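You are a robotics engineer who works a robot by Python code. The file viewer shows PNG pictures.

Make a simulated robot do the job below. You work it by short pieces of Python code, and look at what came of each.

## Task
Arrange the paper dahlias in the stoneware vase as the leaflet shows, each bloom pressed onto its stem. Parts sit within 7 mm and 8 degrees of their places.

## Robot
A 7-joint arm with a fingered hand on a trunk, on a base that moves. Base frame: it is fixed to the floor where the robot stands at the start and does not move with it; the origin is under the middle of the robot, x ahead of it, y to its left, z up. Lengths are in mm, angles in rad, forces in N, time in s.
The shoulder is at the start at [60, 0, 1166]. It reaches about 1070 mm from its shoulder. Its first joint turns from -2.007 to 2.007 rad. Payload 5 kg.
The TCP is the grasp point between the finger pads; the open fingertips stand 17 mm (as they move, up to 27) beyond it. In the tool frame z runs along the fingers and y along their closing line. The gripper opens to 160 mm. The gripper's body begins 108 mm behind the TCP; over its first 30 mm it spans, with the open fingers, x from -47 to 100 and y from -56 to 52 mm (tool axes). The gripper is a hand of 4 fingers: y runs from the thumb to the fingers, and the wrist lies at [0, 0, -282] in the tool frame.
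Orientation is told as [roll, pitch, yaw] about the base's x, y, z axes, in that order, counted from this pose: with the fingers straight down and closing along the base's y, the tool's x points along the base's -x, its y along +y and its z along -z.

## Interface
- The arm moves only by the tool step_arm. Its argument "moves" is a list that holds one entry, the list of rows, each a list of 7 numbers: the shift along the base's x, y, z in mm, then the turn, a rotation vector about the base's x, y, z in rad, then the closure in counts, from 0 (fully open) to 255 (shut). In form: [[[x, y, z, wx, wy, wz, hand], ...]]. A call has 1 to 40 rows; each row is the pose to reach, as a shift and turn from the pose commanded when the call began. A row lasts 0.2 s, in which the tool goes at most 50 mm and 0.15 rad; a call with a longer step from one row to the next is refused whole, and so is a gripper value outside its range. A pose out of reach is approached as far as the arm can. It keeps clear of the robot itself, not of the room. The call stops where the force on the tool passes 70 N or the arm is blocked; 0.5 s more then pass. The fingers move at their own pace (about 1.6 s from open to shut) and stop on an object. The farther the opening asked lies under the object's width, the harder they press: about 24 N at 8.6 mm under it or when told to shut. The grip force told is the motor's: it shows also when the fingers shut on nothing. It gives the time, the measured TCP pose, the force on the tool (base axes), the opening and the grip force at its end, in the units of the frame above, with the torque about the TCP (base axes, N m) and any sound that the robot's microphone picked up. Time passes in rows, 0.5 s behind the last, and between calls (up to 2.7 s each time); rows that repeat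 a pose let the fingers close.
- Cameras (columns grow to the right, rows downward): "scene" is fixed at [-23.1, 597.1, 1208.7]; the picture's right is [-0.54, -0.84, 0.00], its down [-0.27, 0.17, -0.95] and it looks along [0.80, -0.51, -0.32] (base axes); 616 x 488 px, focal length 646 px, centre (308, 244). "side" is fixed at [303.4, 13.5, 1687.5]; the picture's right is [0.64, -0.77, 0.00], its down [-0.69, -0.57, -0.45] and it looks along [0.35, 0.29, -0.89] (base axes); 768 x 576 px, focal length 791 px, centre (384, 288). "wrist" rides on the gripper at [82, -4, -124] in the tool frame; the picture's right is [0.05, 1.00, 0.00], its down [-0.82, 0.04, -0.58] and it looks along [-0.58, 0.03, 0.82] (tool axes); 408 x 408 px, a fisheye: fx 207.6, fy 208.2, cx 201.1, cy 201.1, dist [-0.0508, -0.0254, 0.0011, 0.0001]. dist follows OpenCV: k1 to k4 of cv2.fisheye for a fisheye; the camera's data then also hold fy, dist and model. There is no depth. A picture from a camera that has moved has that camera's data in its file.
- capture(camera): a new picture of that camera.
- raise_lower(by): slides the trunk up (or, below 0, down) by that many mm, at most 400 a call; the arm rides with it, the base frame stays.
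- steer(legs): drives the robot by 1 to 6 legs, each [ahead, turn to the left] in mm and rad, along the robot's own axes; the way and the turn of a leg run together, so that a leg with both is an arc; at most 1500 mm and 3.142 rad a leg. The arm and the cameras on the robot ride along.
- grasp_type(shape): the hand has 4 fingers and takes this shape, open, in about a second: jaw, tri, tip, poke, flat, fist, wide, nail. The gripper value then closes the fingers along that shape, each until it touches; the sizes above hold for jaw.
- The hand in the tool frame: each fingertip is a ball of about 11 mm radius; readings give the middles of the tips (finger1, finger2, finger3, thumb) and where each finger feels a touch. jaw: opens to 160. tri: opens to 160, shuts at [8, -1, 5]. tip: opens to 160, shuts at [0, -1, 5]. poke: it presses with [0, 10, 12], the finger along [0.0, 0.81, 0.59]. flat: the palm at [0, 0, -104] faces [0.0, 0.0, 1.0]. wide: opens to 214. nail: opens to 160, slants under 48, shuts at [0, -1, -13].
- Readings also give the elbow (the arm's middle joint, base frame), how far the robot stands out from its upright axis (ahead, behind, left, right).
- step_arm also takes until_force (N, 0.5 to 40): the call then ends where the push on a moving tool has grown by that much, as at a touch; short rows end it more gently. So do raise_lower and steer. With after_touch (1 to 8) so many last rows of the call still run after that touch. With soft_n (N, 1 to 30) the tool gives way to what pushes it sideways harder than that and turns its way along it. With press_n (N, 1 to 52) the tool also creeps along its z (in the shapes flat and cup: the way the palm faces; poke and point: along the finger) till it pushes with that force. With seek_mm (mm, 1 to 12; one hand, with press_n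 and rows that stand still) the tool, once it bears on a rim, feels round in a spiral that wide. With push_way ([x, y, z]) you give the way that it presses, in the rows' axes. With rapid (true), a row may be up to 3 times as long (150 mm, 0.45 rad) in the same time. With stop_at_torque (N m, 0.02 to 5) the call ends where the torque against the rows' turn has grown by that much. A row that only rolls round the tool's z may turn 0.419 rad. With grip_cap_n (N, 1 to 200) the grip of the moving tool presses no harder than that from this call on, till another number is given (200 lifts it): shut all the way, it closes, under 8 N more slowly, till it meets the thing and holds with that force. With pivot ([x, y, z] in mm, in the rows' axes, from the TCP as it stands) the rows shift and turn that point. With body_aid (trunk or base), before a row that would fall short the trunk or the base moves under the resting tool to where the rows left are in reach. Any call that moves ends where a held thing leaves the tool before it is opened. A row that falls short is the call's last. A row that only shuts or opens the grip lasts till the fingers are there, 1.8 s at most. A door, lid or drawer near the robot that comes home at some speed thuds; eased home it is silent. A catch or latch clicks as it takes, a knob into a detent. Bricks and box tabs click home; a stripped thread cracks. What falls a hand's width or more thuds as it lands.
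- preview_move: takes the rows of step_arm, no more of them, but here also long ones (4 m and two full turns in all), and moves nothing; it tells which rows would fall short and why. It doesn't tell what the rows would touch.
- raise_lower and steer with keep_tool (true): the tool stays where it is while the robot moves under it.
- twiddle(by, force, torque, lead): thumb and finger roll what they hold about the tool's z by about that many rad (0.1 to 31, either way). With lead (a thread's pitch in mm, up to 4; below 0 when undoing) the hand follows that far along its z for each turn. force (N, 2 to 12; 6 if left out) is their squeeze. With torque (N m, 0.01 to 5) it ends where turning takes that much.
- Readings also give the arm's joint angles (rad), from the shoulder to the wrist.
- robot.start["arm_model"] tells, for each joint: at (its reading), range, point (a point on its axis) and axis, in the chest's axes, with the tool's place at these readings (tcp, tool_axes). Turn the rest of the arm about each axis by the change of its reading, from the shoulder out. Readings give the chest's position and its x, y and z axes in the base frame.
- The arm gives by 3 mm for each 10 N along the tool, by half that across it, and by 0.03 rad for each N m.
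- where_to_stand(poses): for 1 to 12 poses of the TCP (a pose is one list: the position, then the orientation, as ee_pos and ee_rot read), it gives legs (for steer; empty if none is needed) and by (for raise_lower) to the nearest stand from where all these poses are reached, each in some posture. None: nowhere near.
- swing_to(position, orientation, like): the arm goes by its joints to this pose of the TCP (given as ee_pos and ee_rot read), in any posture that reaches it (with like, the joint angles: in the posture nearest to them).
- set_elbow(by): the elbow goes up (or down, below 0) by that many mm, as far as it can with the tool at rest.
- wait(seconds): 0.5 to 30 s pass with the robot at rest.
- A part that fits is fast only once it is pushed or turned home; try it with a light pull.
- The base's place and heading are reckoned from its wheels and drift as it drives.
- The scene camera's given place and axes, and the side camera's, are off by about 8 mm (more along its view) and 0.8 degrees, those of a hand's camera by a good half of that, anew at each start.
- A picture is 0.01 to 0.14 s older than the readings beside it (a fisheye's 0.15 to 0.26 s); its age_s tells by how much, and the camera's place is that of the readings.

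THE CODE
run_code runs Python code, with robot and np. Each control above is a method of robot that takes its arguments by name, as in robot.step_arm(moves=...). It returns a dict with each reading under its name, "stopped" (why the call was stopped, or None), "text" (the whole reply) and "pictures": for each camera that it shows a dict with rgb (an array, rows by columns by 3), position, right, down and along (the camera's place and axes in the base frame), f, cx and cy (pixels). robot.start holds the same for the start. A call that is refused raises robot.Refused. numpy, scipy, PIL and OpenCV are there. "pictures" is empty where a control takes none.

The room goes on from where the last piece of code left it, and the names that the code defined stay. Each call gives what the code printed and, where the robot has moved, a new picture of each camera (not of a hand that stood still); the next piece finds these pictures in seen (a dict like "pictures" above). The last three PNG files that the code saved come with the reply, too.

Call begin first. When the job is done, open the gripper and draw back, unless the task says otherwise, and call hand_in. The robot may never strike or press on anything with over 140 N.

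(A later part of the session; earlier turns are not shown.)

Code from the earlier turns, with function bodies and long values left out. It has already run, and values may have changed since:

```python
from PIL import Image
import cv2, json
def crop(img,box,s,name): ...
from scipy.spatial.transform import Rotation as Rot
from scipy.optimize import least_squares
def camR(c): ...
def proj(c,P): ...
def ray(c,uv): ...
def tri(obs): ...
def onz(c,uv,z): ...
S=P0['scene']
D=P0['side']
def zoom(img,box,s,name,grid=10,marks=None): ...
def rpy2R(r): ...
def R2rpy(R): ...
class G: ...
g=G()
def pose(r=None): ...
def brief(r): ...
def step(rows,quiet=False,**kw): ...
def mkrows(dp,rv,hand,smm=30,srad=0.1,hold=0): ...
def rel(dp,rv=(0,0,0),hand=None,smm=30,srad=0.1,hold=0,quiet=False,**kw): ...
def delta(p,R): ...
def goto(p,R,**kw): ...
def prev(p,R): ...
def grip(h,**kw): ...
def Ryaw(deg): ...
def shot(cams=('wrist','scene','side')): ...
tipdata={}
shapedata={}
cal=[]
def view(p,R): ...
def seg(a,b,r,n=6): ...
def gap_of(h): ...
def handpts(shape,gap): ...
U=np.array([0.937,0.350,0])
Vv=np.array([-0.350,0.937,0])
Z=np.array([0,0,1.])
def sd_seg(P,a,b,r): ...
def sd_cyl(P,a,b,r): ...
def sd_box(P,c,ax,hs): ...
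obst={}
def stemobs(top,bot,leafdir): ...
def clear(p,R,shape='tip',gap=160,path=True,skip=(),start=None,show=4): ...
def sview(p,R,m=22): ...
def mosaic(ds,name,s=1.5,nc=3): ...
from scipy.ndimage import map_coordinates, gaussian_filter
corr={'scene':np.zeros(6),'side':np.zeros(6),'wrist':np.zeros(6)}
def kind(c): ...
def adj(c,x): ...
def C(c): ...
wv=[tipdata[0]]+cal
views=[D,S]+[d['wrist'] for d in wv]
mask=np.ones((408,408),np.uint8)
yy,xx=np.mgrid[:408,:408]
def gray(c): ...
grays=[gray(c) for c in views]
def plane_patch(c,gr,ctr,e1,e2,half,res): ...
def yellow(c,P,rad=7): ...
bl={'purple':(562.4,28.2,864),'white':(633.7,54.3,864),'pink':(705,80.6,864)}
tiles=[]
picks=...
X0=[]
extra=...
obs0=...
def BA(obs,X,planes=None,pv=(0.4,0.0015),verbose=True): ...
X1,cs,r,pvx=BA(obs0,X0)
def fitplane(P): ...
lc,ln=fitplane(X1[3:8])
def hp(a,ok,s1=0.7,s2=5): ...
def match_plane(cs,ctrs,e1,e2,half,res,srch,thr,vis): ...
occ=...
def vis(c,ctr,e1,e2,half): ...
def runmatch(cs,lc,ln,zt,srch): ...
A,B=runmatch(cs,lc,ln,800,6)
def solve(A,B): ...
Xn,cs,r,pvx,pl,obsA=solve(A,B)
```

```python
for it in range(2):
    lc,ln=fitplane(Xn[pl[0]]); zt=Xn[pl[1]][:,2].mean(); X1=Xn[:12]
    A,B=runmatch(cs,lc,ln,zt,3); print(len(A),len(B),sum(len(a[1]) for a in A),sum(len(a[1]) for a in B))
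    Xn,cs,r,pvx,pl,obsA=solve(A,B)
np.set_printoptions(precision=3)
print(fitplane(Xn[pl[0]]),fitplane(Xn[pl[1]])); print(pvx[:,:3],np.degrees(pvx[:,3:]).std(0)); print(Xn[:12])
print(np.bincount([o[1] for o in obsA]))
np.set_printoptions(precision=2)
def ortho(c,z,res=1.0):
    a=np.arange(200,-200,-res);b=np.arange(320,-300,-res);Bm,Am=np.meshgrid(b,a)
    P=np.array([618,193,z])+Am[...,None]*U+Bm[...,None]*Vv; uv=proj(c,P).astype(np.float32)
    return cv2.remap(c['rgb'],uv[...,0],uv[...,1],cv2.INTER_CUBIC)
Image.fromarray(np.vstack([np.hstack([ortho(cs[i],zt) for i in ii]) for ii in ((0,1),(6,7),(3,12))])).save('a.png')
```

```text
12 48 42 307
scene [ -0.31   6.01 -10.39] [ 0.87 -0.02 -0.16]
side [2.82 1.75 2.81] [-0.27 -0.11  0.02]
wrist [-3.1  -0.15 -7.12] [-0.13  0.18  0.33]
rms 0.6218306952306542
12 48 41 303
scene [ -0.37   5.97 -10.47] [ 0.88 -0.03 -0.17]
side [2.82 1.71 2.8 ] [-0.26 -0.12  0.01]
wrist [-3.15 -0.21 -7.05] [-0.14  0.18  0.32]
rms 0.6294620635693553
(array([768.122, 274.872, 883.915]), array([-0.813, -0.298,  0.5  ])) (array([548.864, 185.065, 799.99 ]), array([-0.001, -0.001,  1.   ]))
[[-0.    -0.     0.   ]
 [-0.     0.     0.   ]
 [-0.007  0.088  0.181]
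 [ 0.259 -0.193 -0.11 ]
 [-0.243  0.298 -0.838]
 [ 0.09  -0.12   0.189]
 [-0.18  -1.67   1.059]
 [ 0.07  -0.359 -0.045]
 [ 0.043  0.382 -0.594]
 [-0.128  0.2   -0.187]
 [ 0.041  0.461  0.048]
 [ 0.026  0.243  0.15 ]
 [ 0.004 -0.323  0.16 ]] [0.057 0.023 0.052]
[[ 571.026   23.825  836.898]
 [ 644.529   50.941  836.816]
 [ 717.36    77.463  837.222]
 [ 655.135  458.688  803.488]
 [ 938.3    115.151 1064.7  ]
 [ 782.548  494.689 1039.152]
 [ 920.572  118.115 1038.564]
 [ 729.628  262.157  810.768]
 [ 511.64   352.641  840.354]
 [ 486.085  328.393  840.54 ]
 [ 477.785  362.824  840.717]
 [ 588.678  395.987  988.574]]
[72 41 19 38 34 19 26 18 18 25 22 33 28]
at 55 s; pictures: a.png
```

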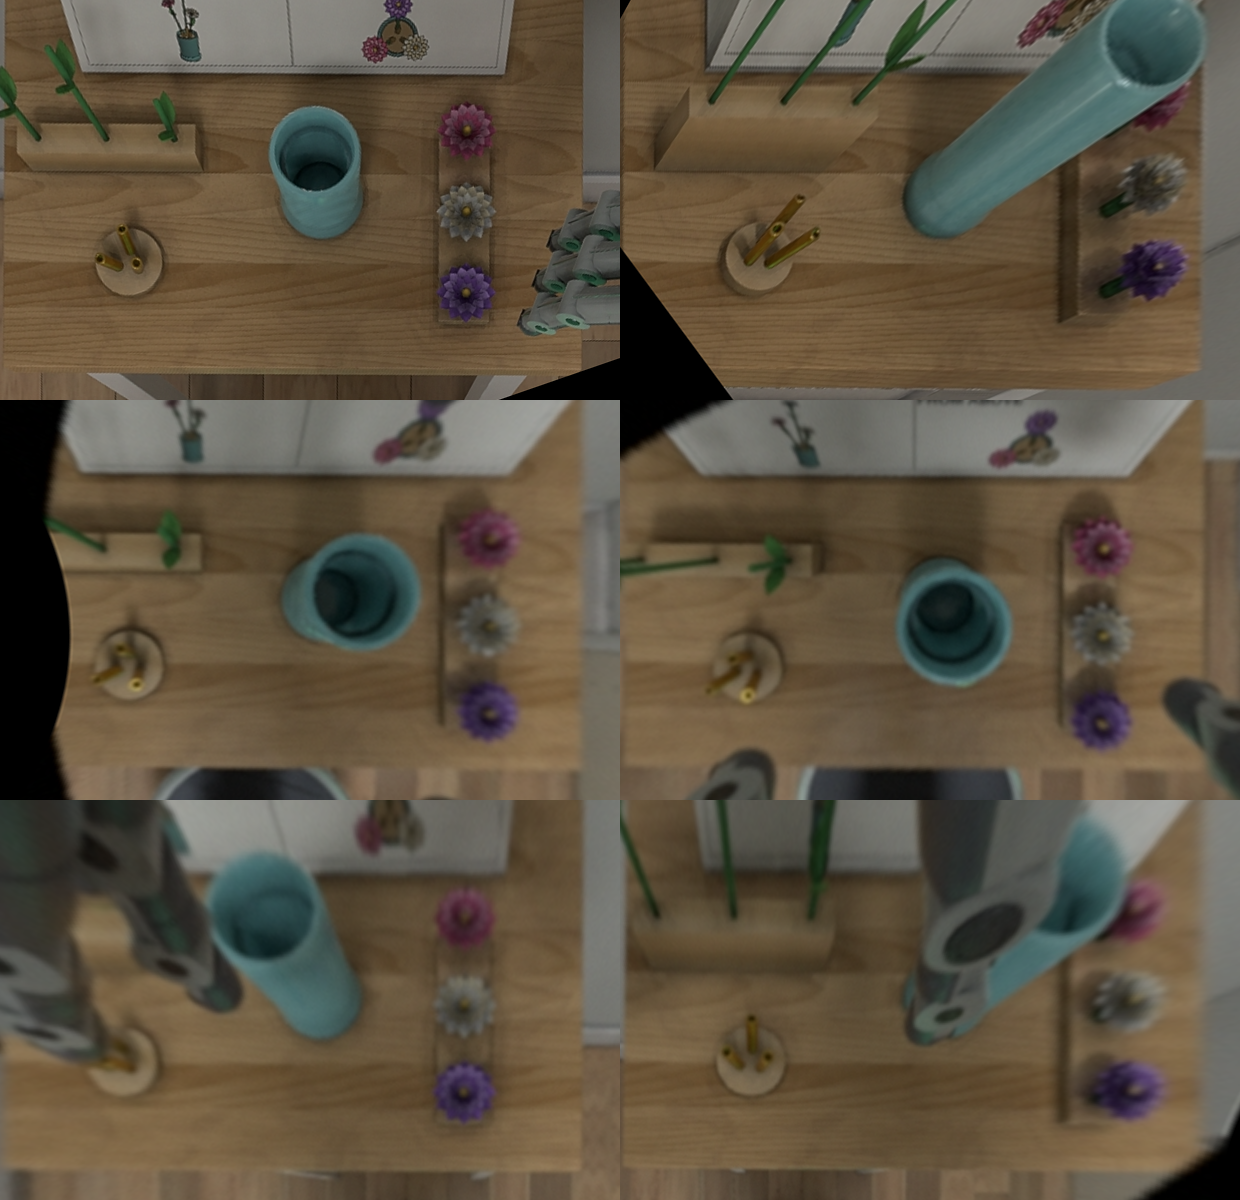

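```python
from PIL import ImageDraw
def circ(c,n,r,k=60):
    n=np.array(n,float);n/=np.linalg.norm(n);a=np.cross(n,[1,0.3,0.1]);a/=np.linalg.norm(a);b=np.cross(n,a);t=np.linspace(0,2*np.pi,k)
    return np.array(c)+r*(np.cos(t)[:,None]*a+np.sin(t)[:,None]*b)
def ball(cam,c,r): return circ(c,np.array(c)-cam['position'],r)
def over(cam,ctr,half,size,curves=(),pts=(),gain=1.3,ticks=10):
    uv=proj(cam,ctr) if len(ctr)==3 else np.array(ctr); x0,y0=np.round(uv).astype(int)-half; s=size/(2*half)
    im=Image.fromarray(np.clip(cam['rgb']*gain,0,255).astype(np.uint8)).crop((x0,y0,x0+2*half,y0+2*half)).resize((size,size),Image.BICUBIC); d=ImageDraw.Draw(im)
    T=lambda q:(q-np.array([x0,y0])+.5)*s
    for cv in curves:
        q=T(proj(cam,np.array(cv))); d.line([tuple(a) for a in q],fill=(255,40,40),width=1)
    for P in pts:
        q=T(proj(cam,P)); d.line([q[0]-4,q[1],q[0]+4,q[1]],fill=(0,255,255)); d.line([q[0],q[1]-4,q[0],q[1]+4],fill=(0,255,255))
    if ticks:
        for x in range((x0//ticks+1)*ticks,x0+2*half,ticks):
            X=(x-x0+.5)*s; d.line([X,0,X,6],fill=(255,255,0)); d.text((X-8,7),str(x),fill=(255,255,0))
        for y in range((y0//ticks+1)*ticks,y0+2*half,ticks):
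            Y=(y-y0+.5)*s; d.line([0,Y,6,Y],fill=(255,255,0)); d.text((8,Y-5),str(y),fill=(255,255,0))
    return np.array(im)
def save(tiles,name,nc=3):
    tiles=list(tiles)
    while len(tiles)%nc: tiles.append(tiles[0]*0)
    Image.fromarray(np.vstack([np.hstack(tiles[i:i+nc]) for i in range(0,len(tiles),nc)])).save(name)
def tipsW(r):
    p,R=pose(r); return p+np.array(r['fingertips'])@R.T
T=[]
for d,k,i,h in ((tipdata[210],'wrist',None,45),(tipdata[100],'wrist',None,75),(tipdata[210],'scene',1,40),(cal[3],'scene',3,25),(cal[3],'side',3,25),(cal[-1],'side',3,25),(cal[-1],'scene',3,25),(cal[-1],'scene',0,25),(cal[0],'side',1,35)):
    c=C(d[k]); tw=tipsW(d['r']); T.append(over(c,tw[i] if i is not None else (tw[1]+tw[3])/2,h,450,[ball(c,t,11) for t in tw],tw))
save(T,'a.png')
def edgefit(cams,model,x0,srch=2.5,iters=4,verbose=True):
    # model(x,cam)-> list of (points Nx3, sign) closed or open curves; finds colour edges along normals
    x=np.array(x0,float)
    for it in range(iters):
        data=[]
        for ci,c in enumerate(cams):
            im=c['rgb'].astype(float)
            for k,P in enumerate(model(x,c)):
                uv=proj(c,P); t=np.gradient(uv,axis=0); n=np.stack([t[:,1],-t[:,0]],1); n/=np.linalg.norm(n,axis=1)[:,None]+1e-9
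                s=np.arange(-srch,srch+.01,0.125); Q=uv[:,None]+s[None,:,None]*n[:,None]
                f=lambda Q:np.stack([map_coordinates(im[...,ch],[Q[...,1],Q[...,0]],order=1,mode='nearest') for ch in range(3)],-1)
                gmag=np.linalg.norm(f(Q+.7*n[:,None])-f(Q-.7*n[:,None]),axis=-1); gmag=gaussian_filter(gmag,(0.7,2.5))
                j=gmag.argmax(1); ok=(j>0)&(j<len(s)-1)&(gmag.max(1)>8)
                data.append((ci,k,ok,uv+s[j][:,None]*n,n,np.minimum(gmag.max(1)/25,1)))
        def res(x):
            ms=[model(x,c) for c in cams]
            return np.concatenate([(((proj(cams[ci],ms[ci][k])-q)*n).sum(1)*w)[ok] for ci,k,ok,q,n,w in data])
        s_=least_squares(res,x,loss='cauchy',f_scale=0.3); x=s_.x
    if verbose: print('fit',x,'mad',np.median(np.abs(s_.fun)).round(2),len(s_.fun))
    return x
vc=[cs[i] for i in (0,1,5,6,7,8)]
vx=edgefit(vc,lambda x,c:[circ(x[:3],Z,x[3],80)],[619,193,902,40],srch=3)
save([over(c,vx[:3],45,450,[circ(vx[:3],Z,vx[3]),circ(vx[:3],Z,33.5)]) for c in vc],'b.png')
```

```text
fit [619.67 191.88 903.39  40.72] mad 0.25 411
at 55 s; pictures: a.png, b.png
```

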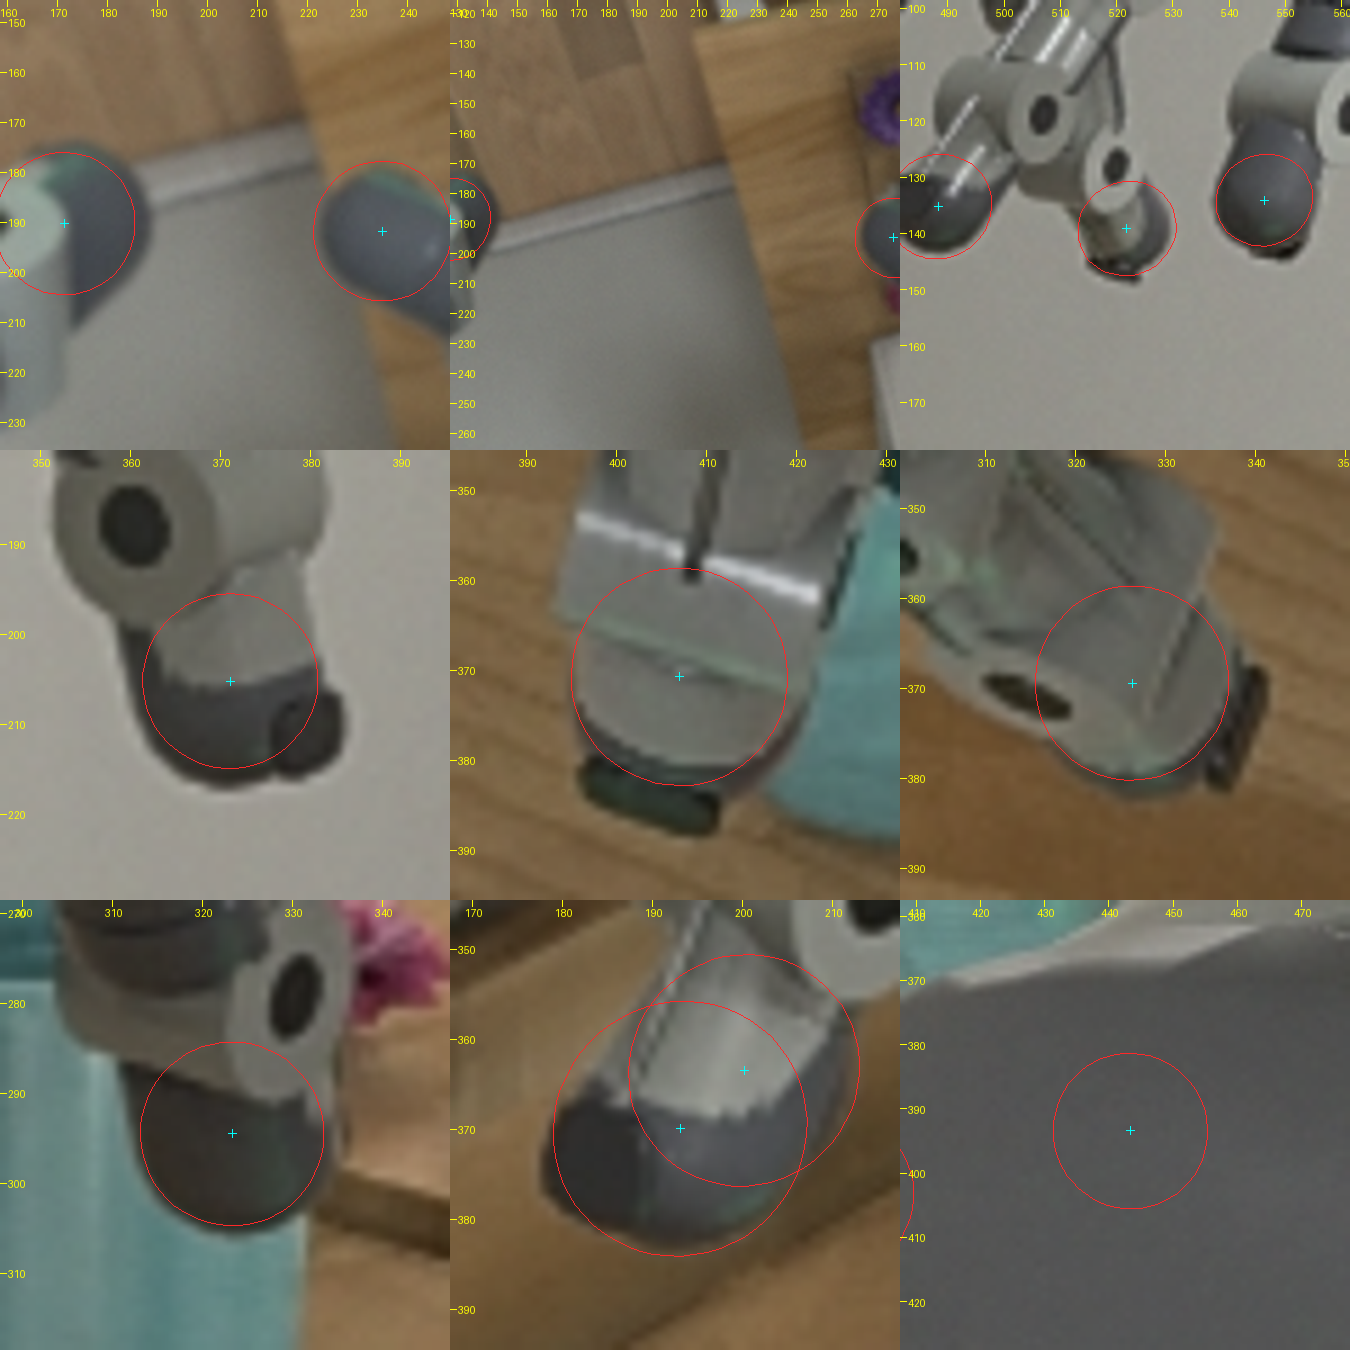

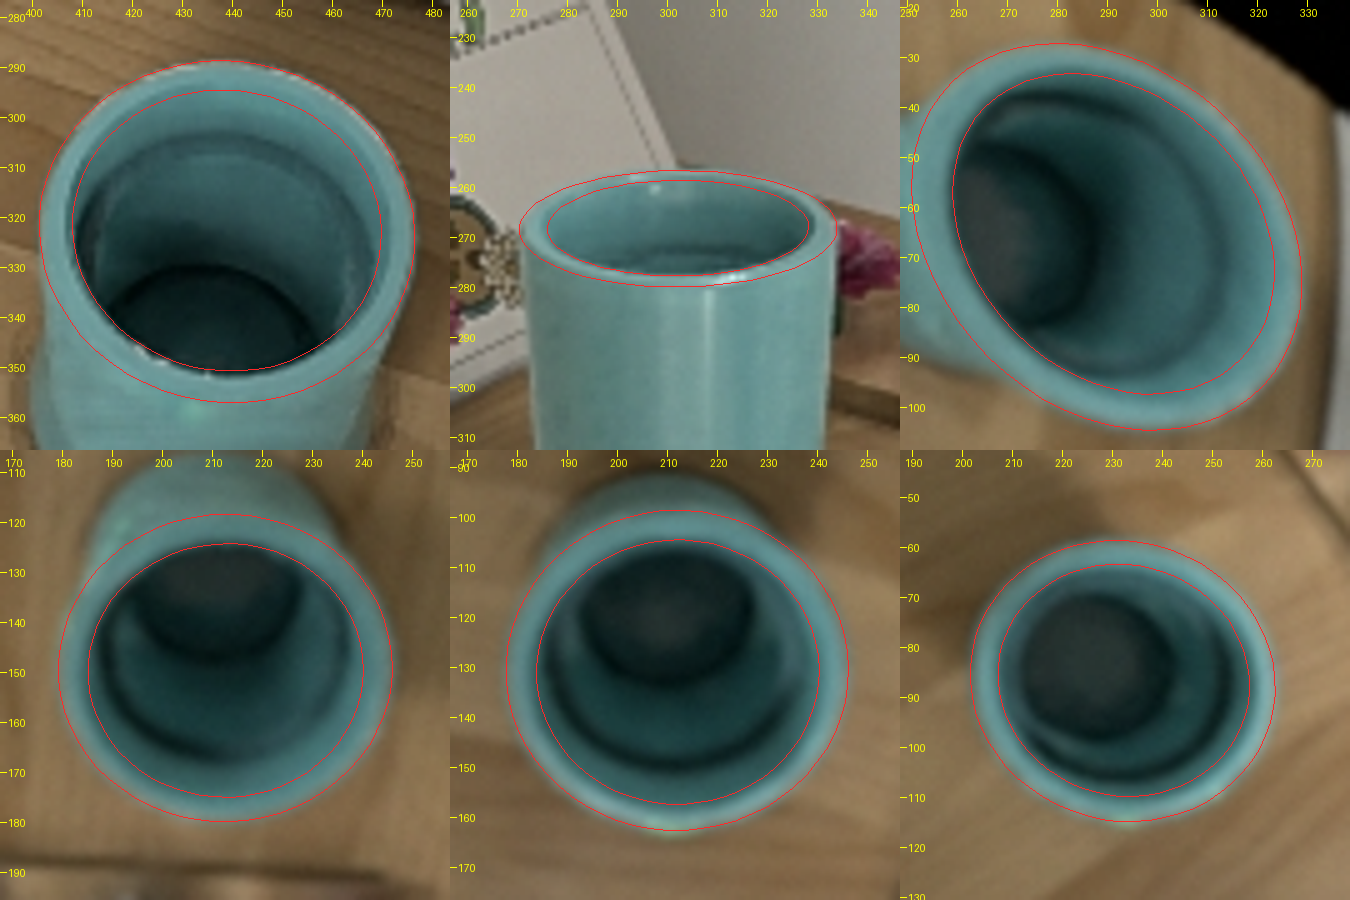

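```python
U=np.array([0.813,0.298,0]);U/=np.linalg.norm(U);Vv=np.cross(Z,U); print(np.degrees(np.arctan2(U[1],U[0])))
hc=[cs[i] for i in (0,1,12,11,10,9)]
hx=edgefit(hc,lambda x,c:[circ(x[:3],Z,x[3],80)],[491.8,348,807,32],srch=2)
def sil(c,a,b,r,k=20):
    a=np.array(a,float);b=np.array(b,float);n=np.cross(b-a,a-c['position']);n/=np.linalg.norm(n);t=np.linspace(0,1,k)[:,None]
    return [a+(b-a)*t+r*n,a+(b-a)*t-r*n]
def tubes(ctr,ang,tilt,r0,L):
    o=[]
    for k in range(3):
        a=ang+k*2*np.pi/3; e=np.array([np.cos(a),np.sin(a),0]); n=e*np.sin(tilt)+Z*np.cos(tilt); b=np.array(ctr)+r0*e; o.append((b,b+n*L,n))
    return o
def tubemodel(x,c):
    o=[]
    for b,t,n in tubes([x[0],x[1],hx[2]],*x[2:6]):
        o+=sil(c,b+n*5,t-n*4,x[6],12)
    return o
tx=edgefit(hc[:3],tubemodel,[hx[0],hx[1],np.radians(13.3),np.radians(14),12,34.5,5.6],srch=1.5)
print(np.degrees(tx[2:4]))
def holdercurves(c,ctr,ang,tilt,r0,L,rt=5.6,rd=32):
    o=[circ(ctr,Z,rd)]
    for b,t,n in tubes(ctr,ang,tilt,r0,L): o+=sil(c,b,t,rt)+[circ(t,n,3.3)]
    return o
save([over(c,hx[:3]+Z*15,38 if i<3 else 26,450,holdercurves(c,hx[:3],*tx[2:7],hx[3])) for i,c in enumerate(hc)],'a.png')
print(Xn[8:11],Xn[8:11].mean(0),np.linalg.norm(Xn[8:11]-Xn[8:11].mean(0),axis=1))
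```

```text
20.130090932300988
fit [491.77 347.89 807.87  32.95] mad 0.12 407
fit [491.63 347.9    0.22   0.01  13.1    9.02   5.44] mad 0.15 192
[12.87  0.77]
[[511.64 352.64 840.35]
 [486.08 328.39 840.54]
 [477.78 362.82 840.72]] [491.84 347.95 840.54] [20.35 20.39 20.46]
at 55 s; pictures: a.png
```

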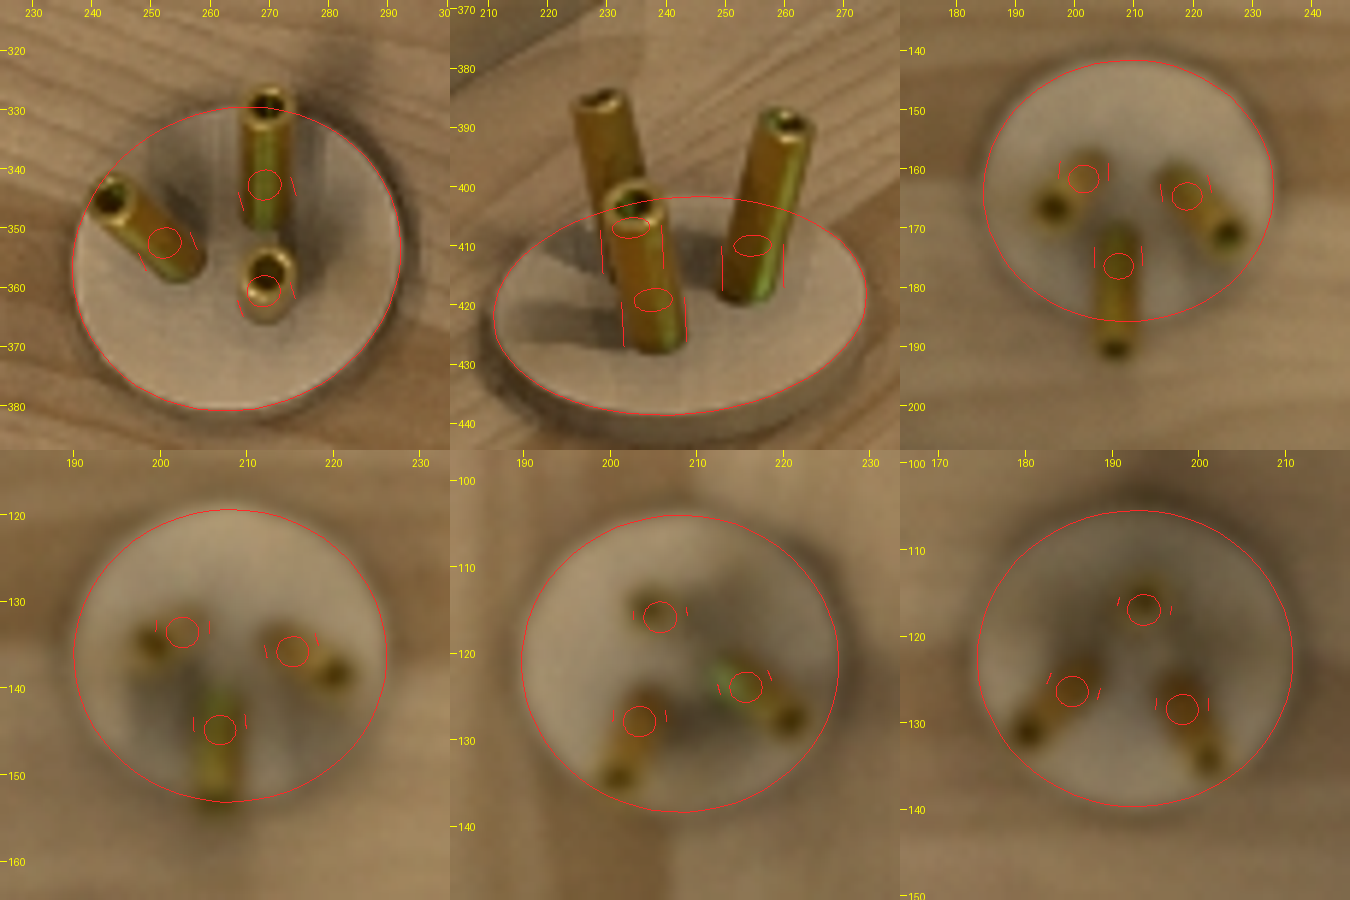

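```python
def tubemodel(x,c):
    o=[]
    for b,t,n in tubes(hx[:3],x[0],x[1],x[2],33.7):
        o+=sil(c,b+n*3,t-n*3,x[3],24)
    return o
tx=edgefit(hc[:3],tubemodel,[np.radians(13.3),np.radians(14),12,5.6],srch=1.5)
print(np.degrees(tx[:2]))
save([over(c,hx[:3]+Z*15,38 if i<3 else 26,450,holdercurves(c,hx[:3],*tx[:3],33.7,tx[3],hx[3])) for i,c in enumerate(hc[:3])],'a.png')
# stems
def greenness(c):
    im=c['rgb'].astype(float); return (im[...,1]-0.5*(im[...,0]+im[...,2]))/(im.sum(2)+10)
stems={'M':(565.2,457.7,948),'L':(588.6,396,988.5),'S':(612,334,908)}
T=[]
for k,P in stems.items():
    P=np.array(P)
    sc=[cs[i] for i in (0,1,11,12)]
    def m(x,c):
        a=np.array([x[0],x[1],845.]);b=np.array([x[2],x[3],P[2]]);n=(b-a)/np.linalg.norm(b-a)
        return sil(c,a,b-n*48,x[4],30)+sil(c,b-n*22,b-n*3,x[4],10)
    x=edgefit(sc,m,[P[0],P[1],P[0],P[1],3.3],srch=2)
    for c in sc[:3]: T.append(over(c,(P+[P[0],P[1],840])/2,{'M':62,'L':75,'S':40}[k],450,sil(c,[x[0],x[1],840],[x[2],x[3],P[2]],x[4]),[[x[2],x[3],P[2]],[x[0],x[1],840]]))
save(T,'b.png')
```

```text
fit [ 0.23  0.26 11.7   5.25] mad 0.15 367
[13.44 14.65]
fit [565.36 458.1  565.52 457.93   2.88] mad 0.12 312
fit [587.75 397.04 587.87 396.9    2.9 ] mad 0.13 287
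fit [615.91 333.64 609.05 336.37   2.85] mad 0.27 214
at 55 s; pictures: a.png, b.png
```

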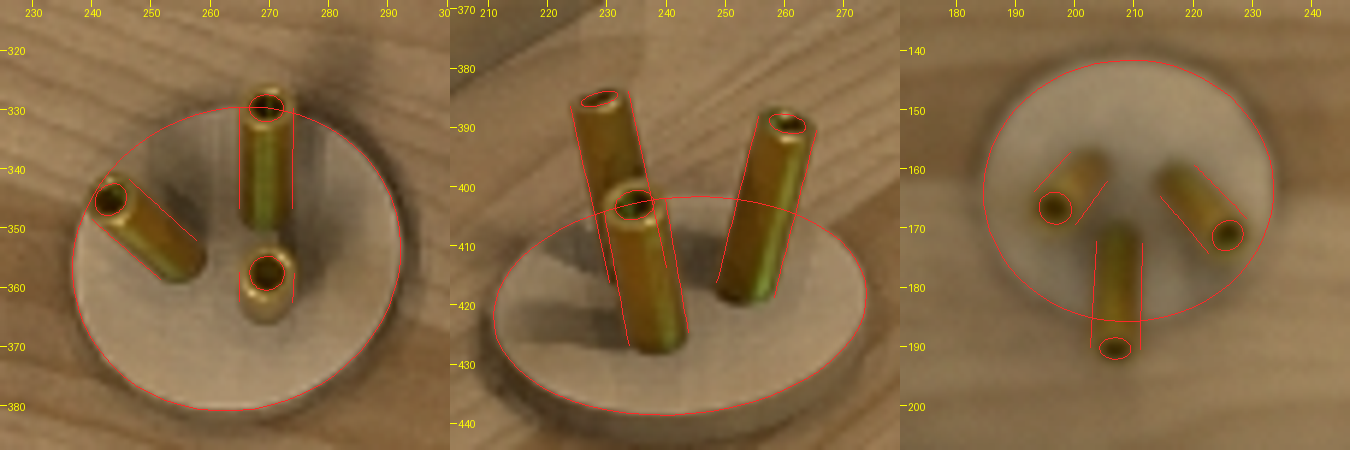

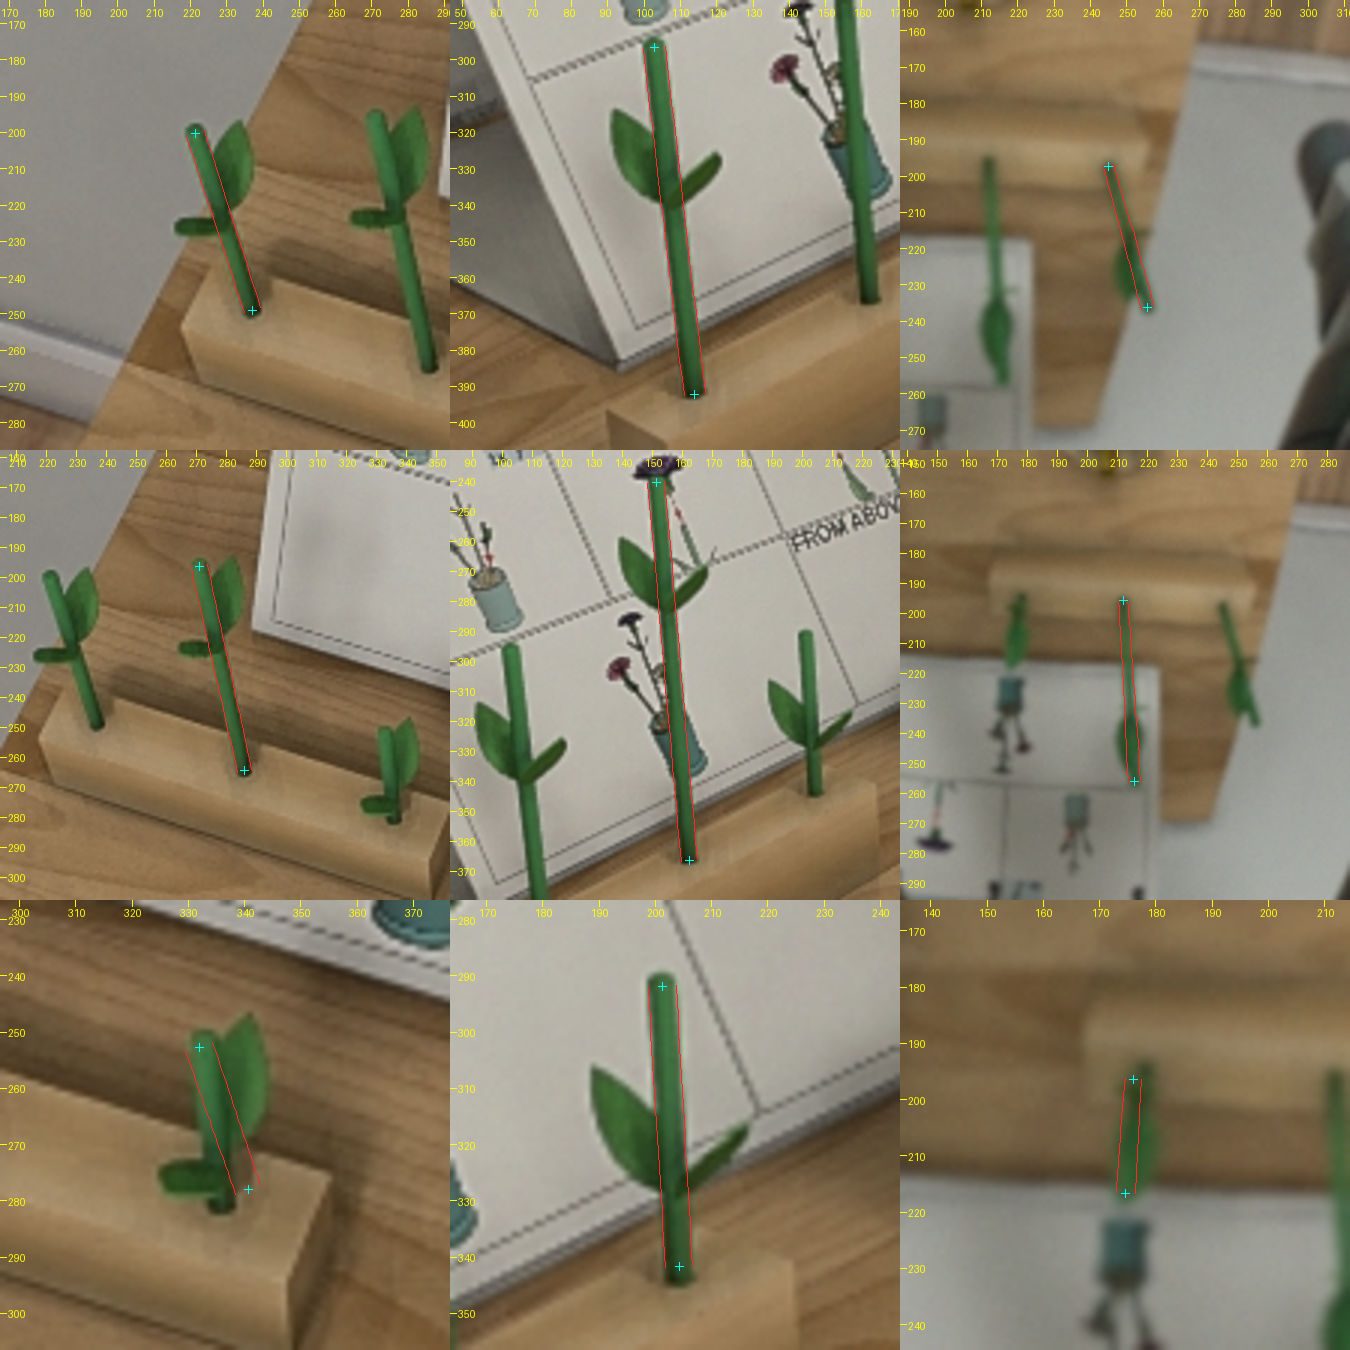

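```python
Sc,Dc=cs[1],cs[0]
for k,(a,b,ax) in {'M far':((91.3,313.7),(234,196.7),(565.4,458,949)),'M near':((121.3,326.3),(215.7,226),(565.4,458,949)),'L far':((139,259),(283.5,192.8),(587.8,397,989.5)),'L near':((168.3,268.3),(263.8,223),(587.8,397,989.5)),'S far':((188.8,306),(340.7,246.5),(610.2,336,909.5)),'S near':((216.5,316),(324.7,276),(610.2,336,909.5))}.items():
    P,e=tri([(Sc,a),(Dc,b)]); q=P-ax; print(k,q@U,q@Vv,q[2],e)
T=[]
blo={'purple':Xn[0],'white':Xn[1],'pink':Xn[2]}
for k,P in blo.items():
    for c in (Dc,Sc,cs[4]):
        T.append(over(c,P,36 if c is not Sc else 26,450,[circ(P-Z*4,Z,27),circ([P[0],P[1],810],Z,6.5)],[P]))
save(T,'a.png')
e1=-Vv;e2=np.cross(ln,e1)
def leafview(c,w=420,h=290,res=0.28):
    o=Xn[3]; a=np.arange(0,w,res);b=np.arange(h,0,-res);Am,Bm=np.meshgrid(a,b);P=o+Am[...,None]*e1+Bm[...,None]*e2;uv=proj(c,P).astype(np.float32)
    return cv2.remap(c['rgb'],uv[...,0],uv[...,1],cv2.INTER_LANCZOS4)
ims=[leafview(C(d['side'])).astype(float) for d in list(tipdata.values())+list(shapedata.values())]
Image.fromarray(np.clip(np.mean(ims,0)*1.55,0,255).astype(np.uint8)).save('b.png')
```

```text
M far 23.24880322110045 -0.21848581495584954 -26.274041703270427 [array([0.2, 0.1]), array([-0.1, -0.2])]
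M near -22.530412229069878 0.5616564333012476 -25.099810632454137 [array([-2.1, -1.2]), array([0.5, 2. ])]
L far 24.16169746222147 -1.0709045512557134 -27.52594515375688 [array([0.2, 0.1]), array([-0.1, -0.2])]
L near -22.13055659267712 1.2957345829281683 -25.290828215948636 [array([-1.9, -1.1]), array([0.5, 2.1])]
S far 22.539133686239776 0.32751018493419043 -25.841251033830304 [array([-0.1, -0.1]), array([0. , 0.1])]
S near -22.717304097133052 2.171491588859028 -24.196075133386785 [array([-1.6, -0.9]), array([0.3, 1.8])]
at 55 s; pictures: a.png, b.png
```

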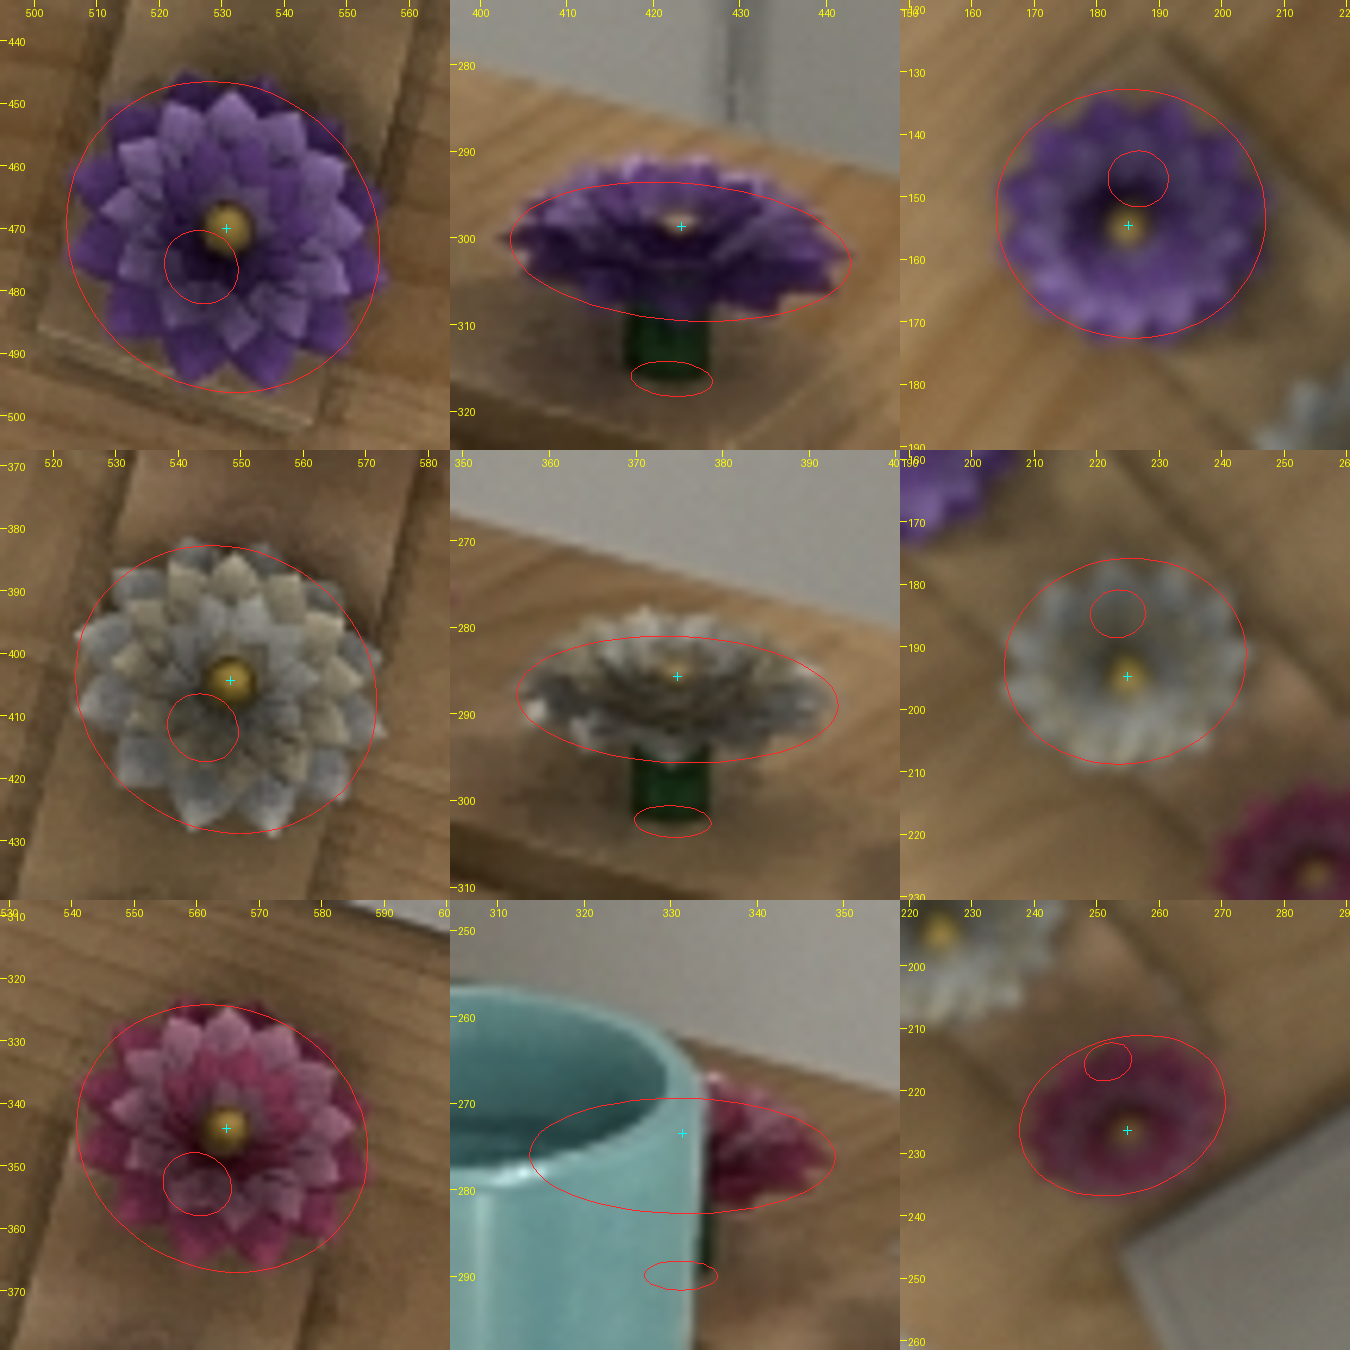

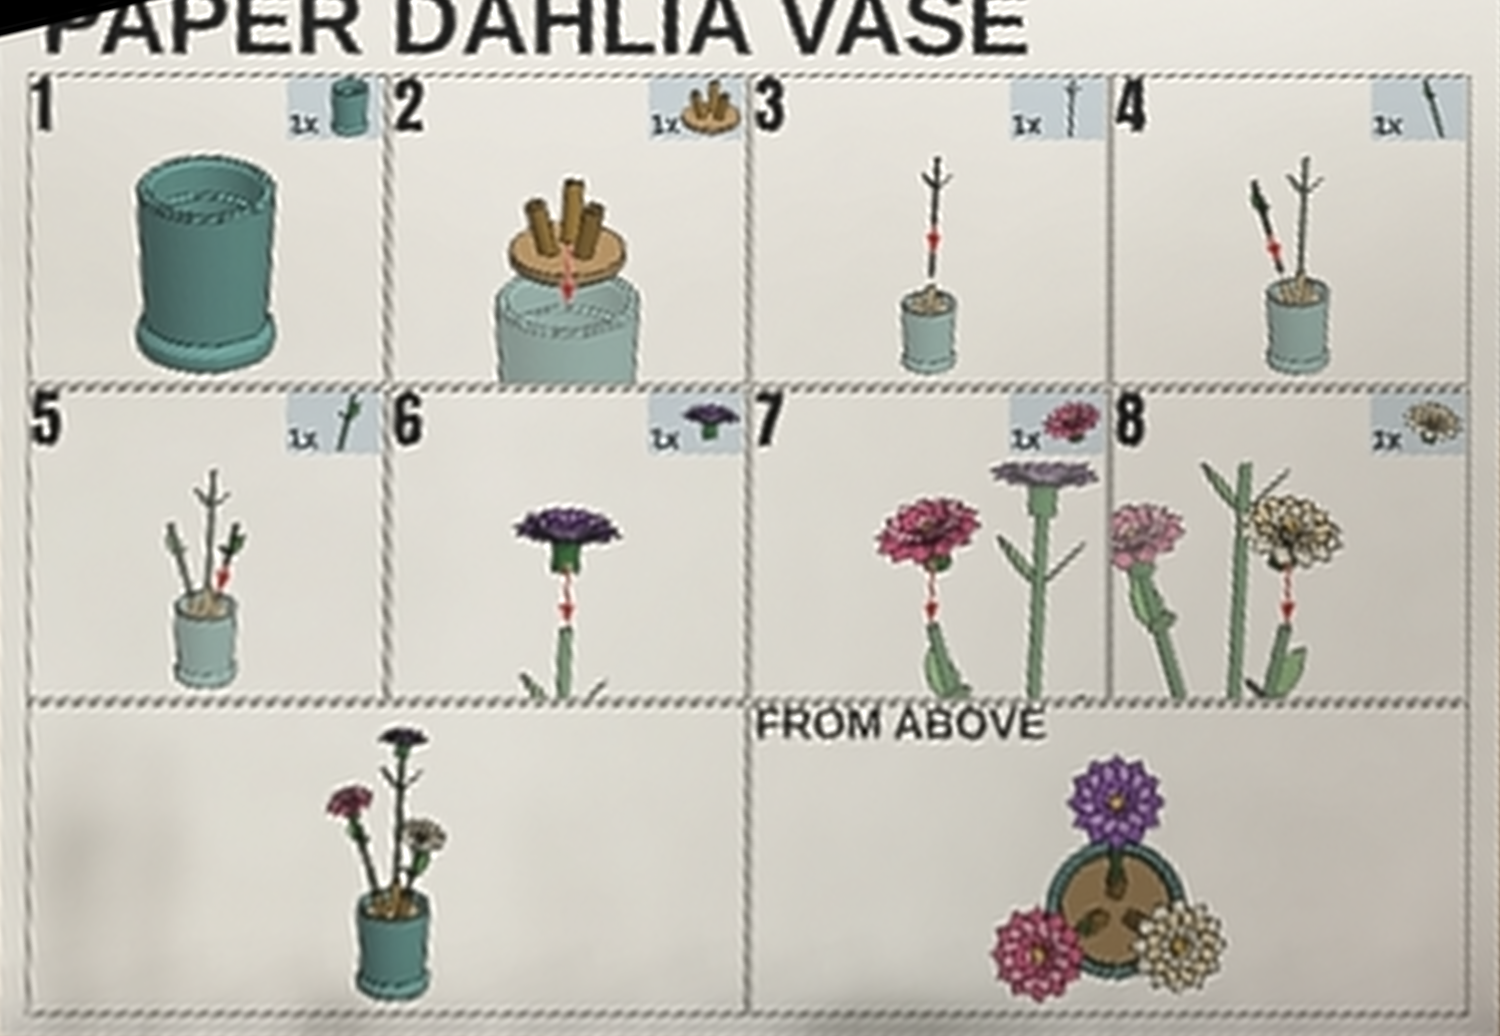

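```python
VC=np.array([619.7,191.9,904.5])
lu=U*0.5+Z*0.866
obst.clear()
obst['table']=lambda P:P[:,2]-800
obst['leaflet']=lambda P:sd_box(P,np.array([655.1,458.7,803])-Vv*209+lu*151,[Vv,lu,np.cross(Vv,lu)],[211,153,2])
obst['vase']=lambda P:sd_cyl(P,(619.7,191.9,800),VC,41)
obst['rack']=lambda P:sd_box(P,(587.8,397,819),[U,Vv,Z],[16,88,19])
def stemobs(top,bot,leafdir):
    top=np.array(top,float);bot=np.array(bot,float);n=(top-bot)/np.linalg.norm(top-bot)
    return lambda P:np.minimum.reduce([sd_seg(P,top-3*n,bot,3)]+[sd_seg(P,top-48*n,top-30*n+s*19*leafdir,6) for s in(1,-1)])
ST={'M':np.array([565.4,458.0,949]),'L':np.array([587.8,397.0,989.5]),'S':np.array([610.2,336.0,909.5])}
for k,t in ST.items(): obst['stem'+k]=stemobs(t,[t[0],t[1],838],U)
obst['holder']=lambda P:np.minimum(sd_cyl(P,(491.8,347.9,800),(491.8,347.9,808),33),sd_cyl(P,(491.8,347.9,800),(491.8,347.9,842),26))
for nm,c in blo.items():
    obst[nm]=(lambda c:lambda P:sd_cyl(P,(c[0],c[1],810),(c[0],c[1],841),28))(c)
def settle(p,R,tol=0.4,rtol=0.003,n=3,**kw):
    for i in range(n):
        dp,rv=delta(p,R)
        if np.linalg.norm(dp)<tol and np.linalg.norm(rv)<rtol: break
        r=rel(dp,rv,hold=2,quiet=True,**kw)
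        if r['stopped']: break
    dp,rv=delta(p,R); print('err',dp,np.degrees(rv)); brief(g.last)
def move(p,R,m=15,shape='tip',skip=(),**kw):
    if clear(p,R,shape=shape,gap=gap_of(kw.get('hand',g.hand)),skip=skip,show=3)<m: raise Exception('too close')
    r=goto(p,R,**kw)
    if r['stopped']: raise Exception(r['text'])
    return r
aH=np.radians(13.4); eA=np.array([np.cos(aH),np.sin(aH),0]); HC=np.array([491.8,347.9,808.])
pg=HC-9.3*eA; Rg=Ryaw(13.4-180)
move((465,330,1030),Ryaw(20),hand=150)
move((470,335,1030),Ryaw(-75))
move((pg[0],pg[1],1030),Rg)
move((pg[0],pg[1],880),Rg,hold=2)
pg=pg+Rg[:,1]*0.0
settle((pg[0],pg[1],865),Rg)
robot.wait(seconds=0.5); d=shot()
save([over(C(d[k]),HC+Z*25,60,450,holdercurves(C(d[k]),HC,*tx[:3],33.7,tx[3],hx[3])+[ball(C(d[k]),t,11) for t in tipsW(g.last)]) for k in ('wrist','scene','side')],'a.png')
```

```text
clear [('holder', (71.8, 'f0', 0.0)), ('stemM', (74.5, 'idle-30', 0.0)), ('stemL', (90.9, 'idle-30', 0.0))]
t 55.9 pos [464.4, 330.5, 1032.2] rot [0.002, 0.0, 0.354] F [0.5, 0.0, -0.3] T [0.0, 0.0, 0.03] gap 95.4 gf 0.1 stop None
clear [('stemL', (35.5, 'idle30', 1.0)), ('stemM', (82.6, 'idle30', 0.79)), ('stemS', (113.6, 'idle-30', 1.0))]
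t 60.3 pos [470.7, 333.7, 1029.7] rot [-0.005, 0.004, -1.311] F [-0.8, -0.7, -0.4] T [0.04, 0.01, -0.03] gap 66.3 gf 0.0 stop None
clear [('stemL', (34.3, 'idle30', 0.04)), ('stemM', (93.8, 'idle30', 0.0)), ('stemS', (112.1, 'idle30', 0.33))]
t 63.9 pos [483.2, 345.5, 1029.2] rot [0.004, -0.007, -2.907] F [-0.4, -0.4, -0.5] T [0.01, -0.02, 0.03] gap 66.3 gf 0.0 stop None
clear [('stemL', (16.1, 'cam', 1.0)), ('holder', (25.2, 'f0', 1.0)), ('vase', (34.6, 'idle30', 0.92))]
t 65.5 pos [481.3, 348.5, 879.5] rot [-0.001, -0.001, -2.908] F [0.1, -0.3, 0.1] T [-0.02, -0.01, -0.01] gap 66.3 gf 0.0 stop None
err [-1.45  1.04  0.1 ] [-0.03  0.11  0.19]
t 67.5 pos [484.2, 344.7, 864.9] rot [0.0, 0.002, -2.911] F [-0.8, 0.1, -0.3] T [-0.01, 0.01, 0.01] gap 66.3 gf 0.1 stop None
at 68 s; pictures: scene, wrist, side, a.png
```

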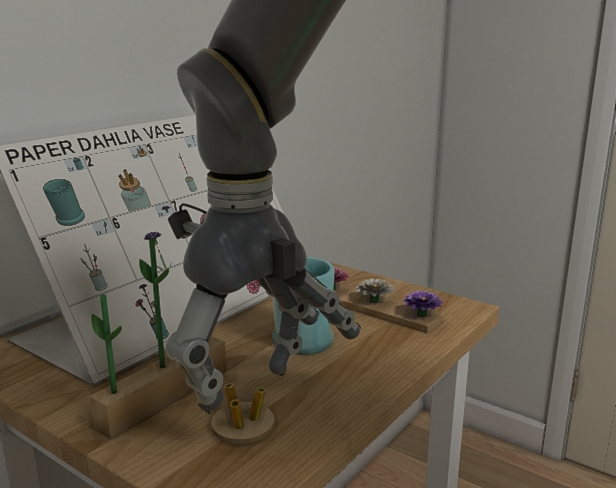

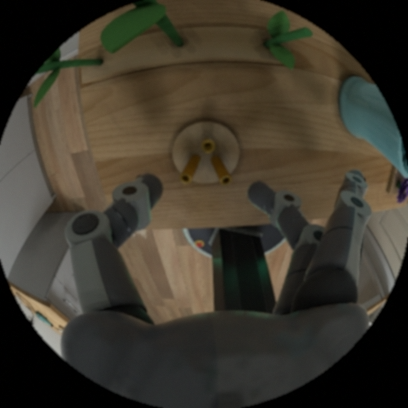

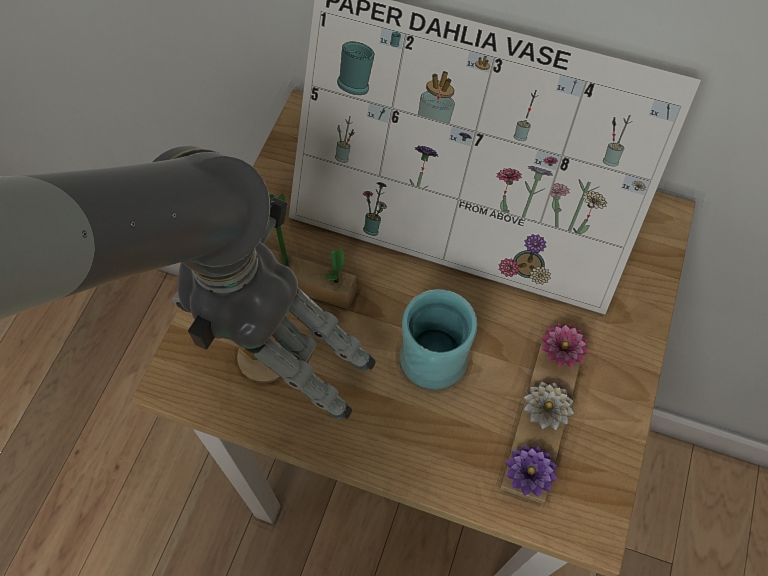

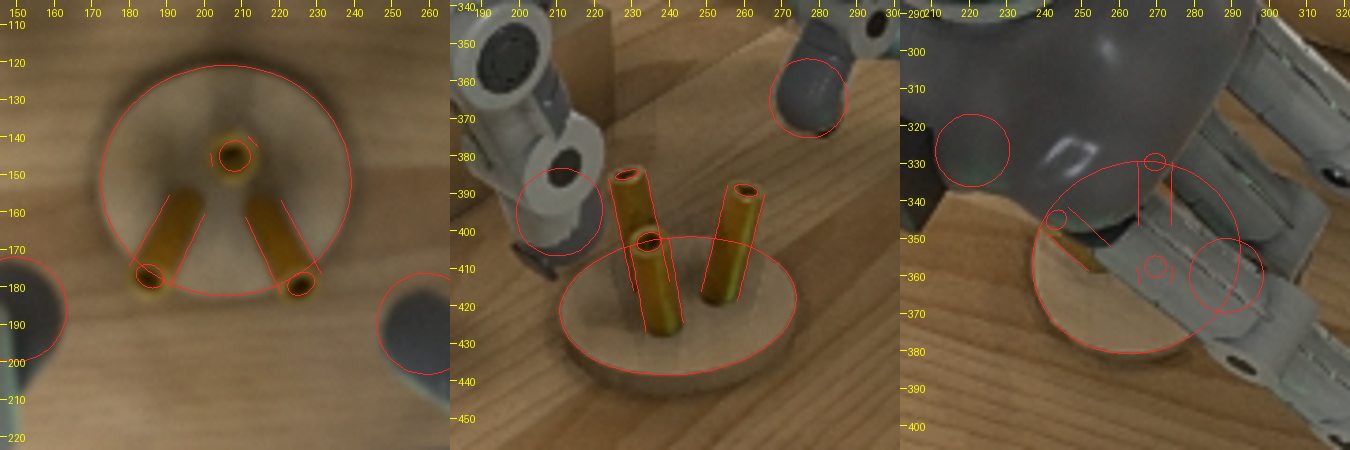

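```python
move((470,335,1030),Rg,m=12)
move((470,335,1030),Ryaw(-75))
Rg=Ryaw(13.4)
move((pg[0],pg[1],1030),Rg)
move((pg[0],pg[1],880),Rg,hold=2)
p_,_=pose()
for dp in ([1,0,0],[1,0,0],[-1,0,0],[-1,0,0],[-1,0,0],[0.5,0,0],[0,1,0],[0,1,0],[0,-1,0],[0,-1,0],[0,0,-1],[0,0,-1],[0,0,1],[0,0,0],[0,0,0]):
    r=rel(dp,hold=1,quiet=True); p2,_=pose(); print(dp,p2-p_,r['ee_rot']); p_=p2
print(pg,p_)
```

```text
clear [('stemL', (10.4, 'cam', 0.0)), ('holder', (14.0, 'f0', 0.0)), ('vase', (33.2, 'idle30', 0.0))]
Traceback (most recent call last):
  File "code18", line 2, in <module>
    move((470,335,1030),Rg,m=12)
    ~~~~^^^^^^^^^^^^^^^^^^^^^^^^
  File "code17", line 25, in move
    if clear(p,R,shape=shape,gap=gap_of(kw.get('hand',g.hand)),skip=skip,show=3)<m: raise Exception('too close')
                                                                                    ^^^^^^^^^^^^^^^^^^^^^^^^^^^^
Exception: too close
at 68 s; pictures: none, as the robot has not moved
```

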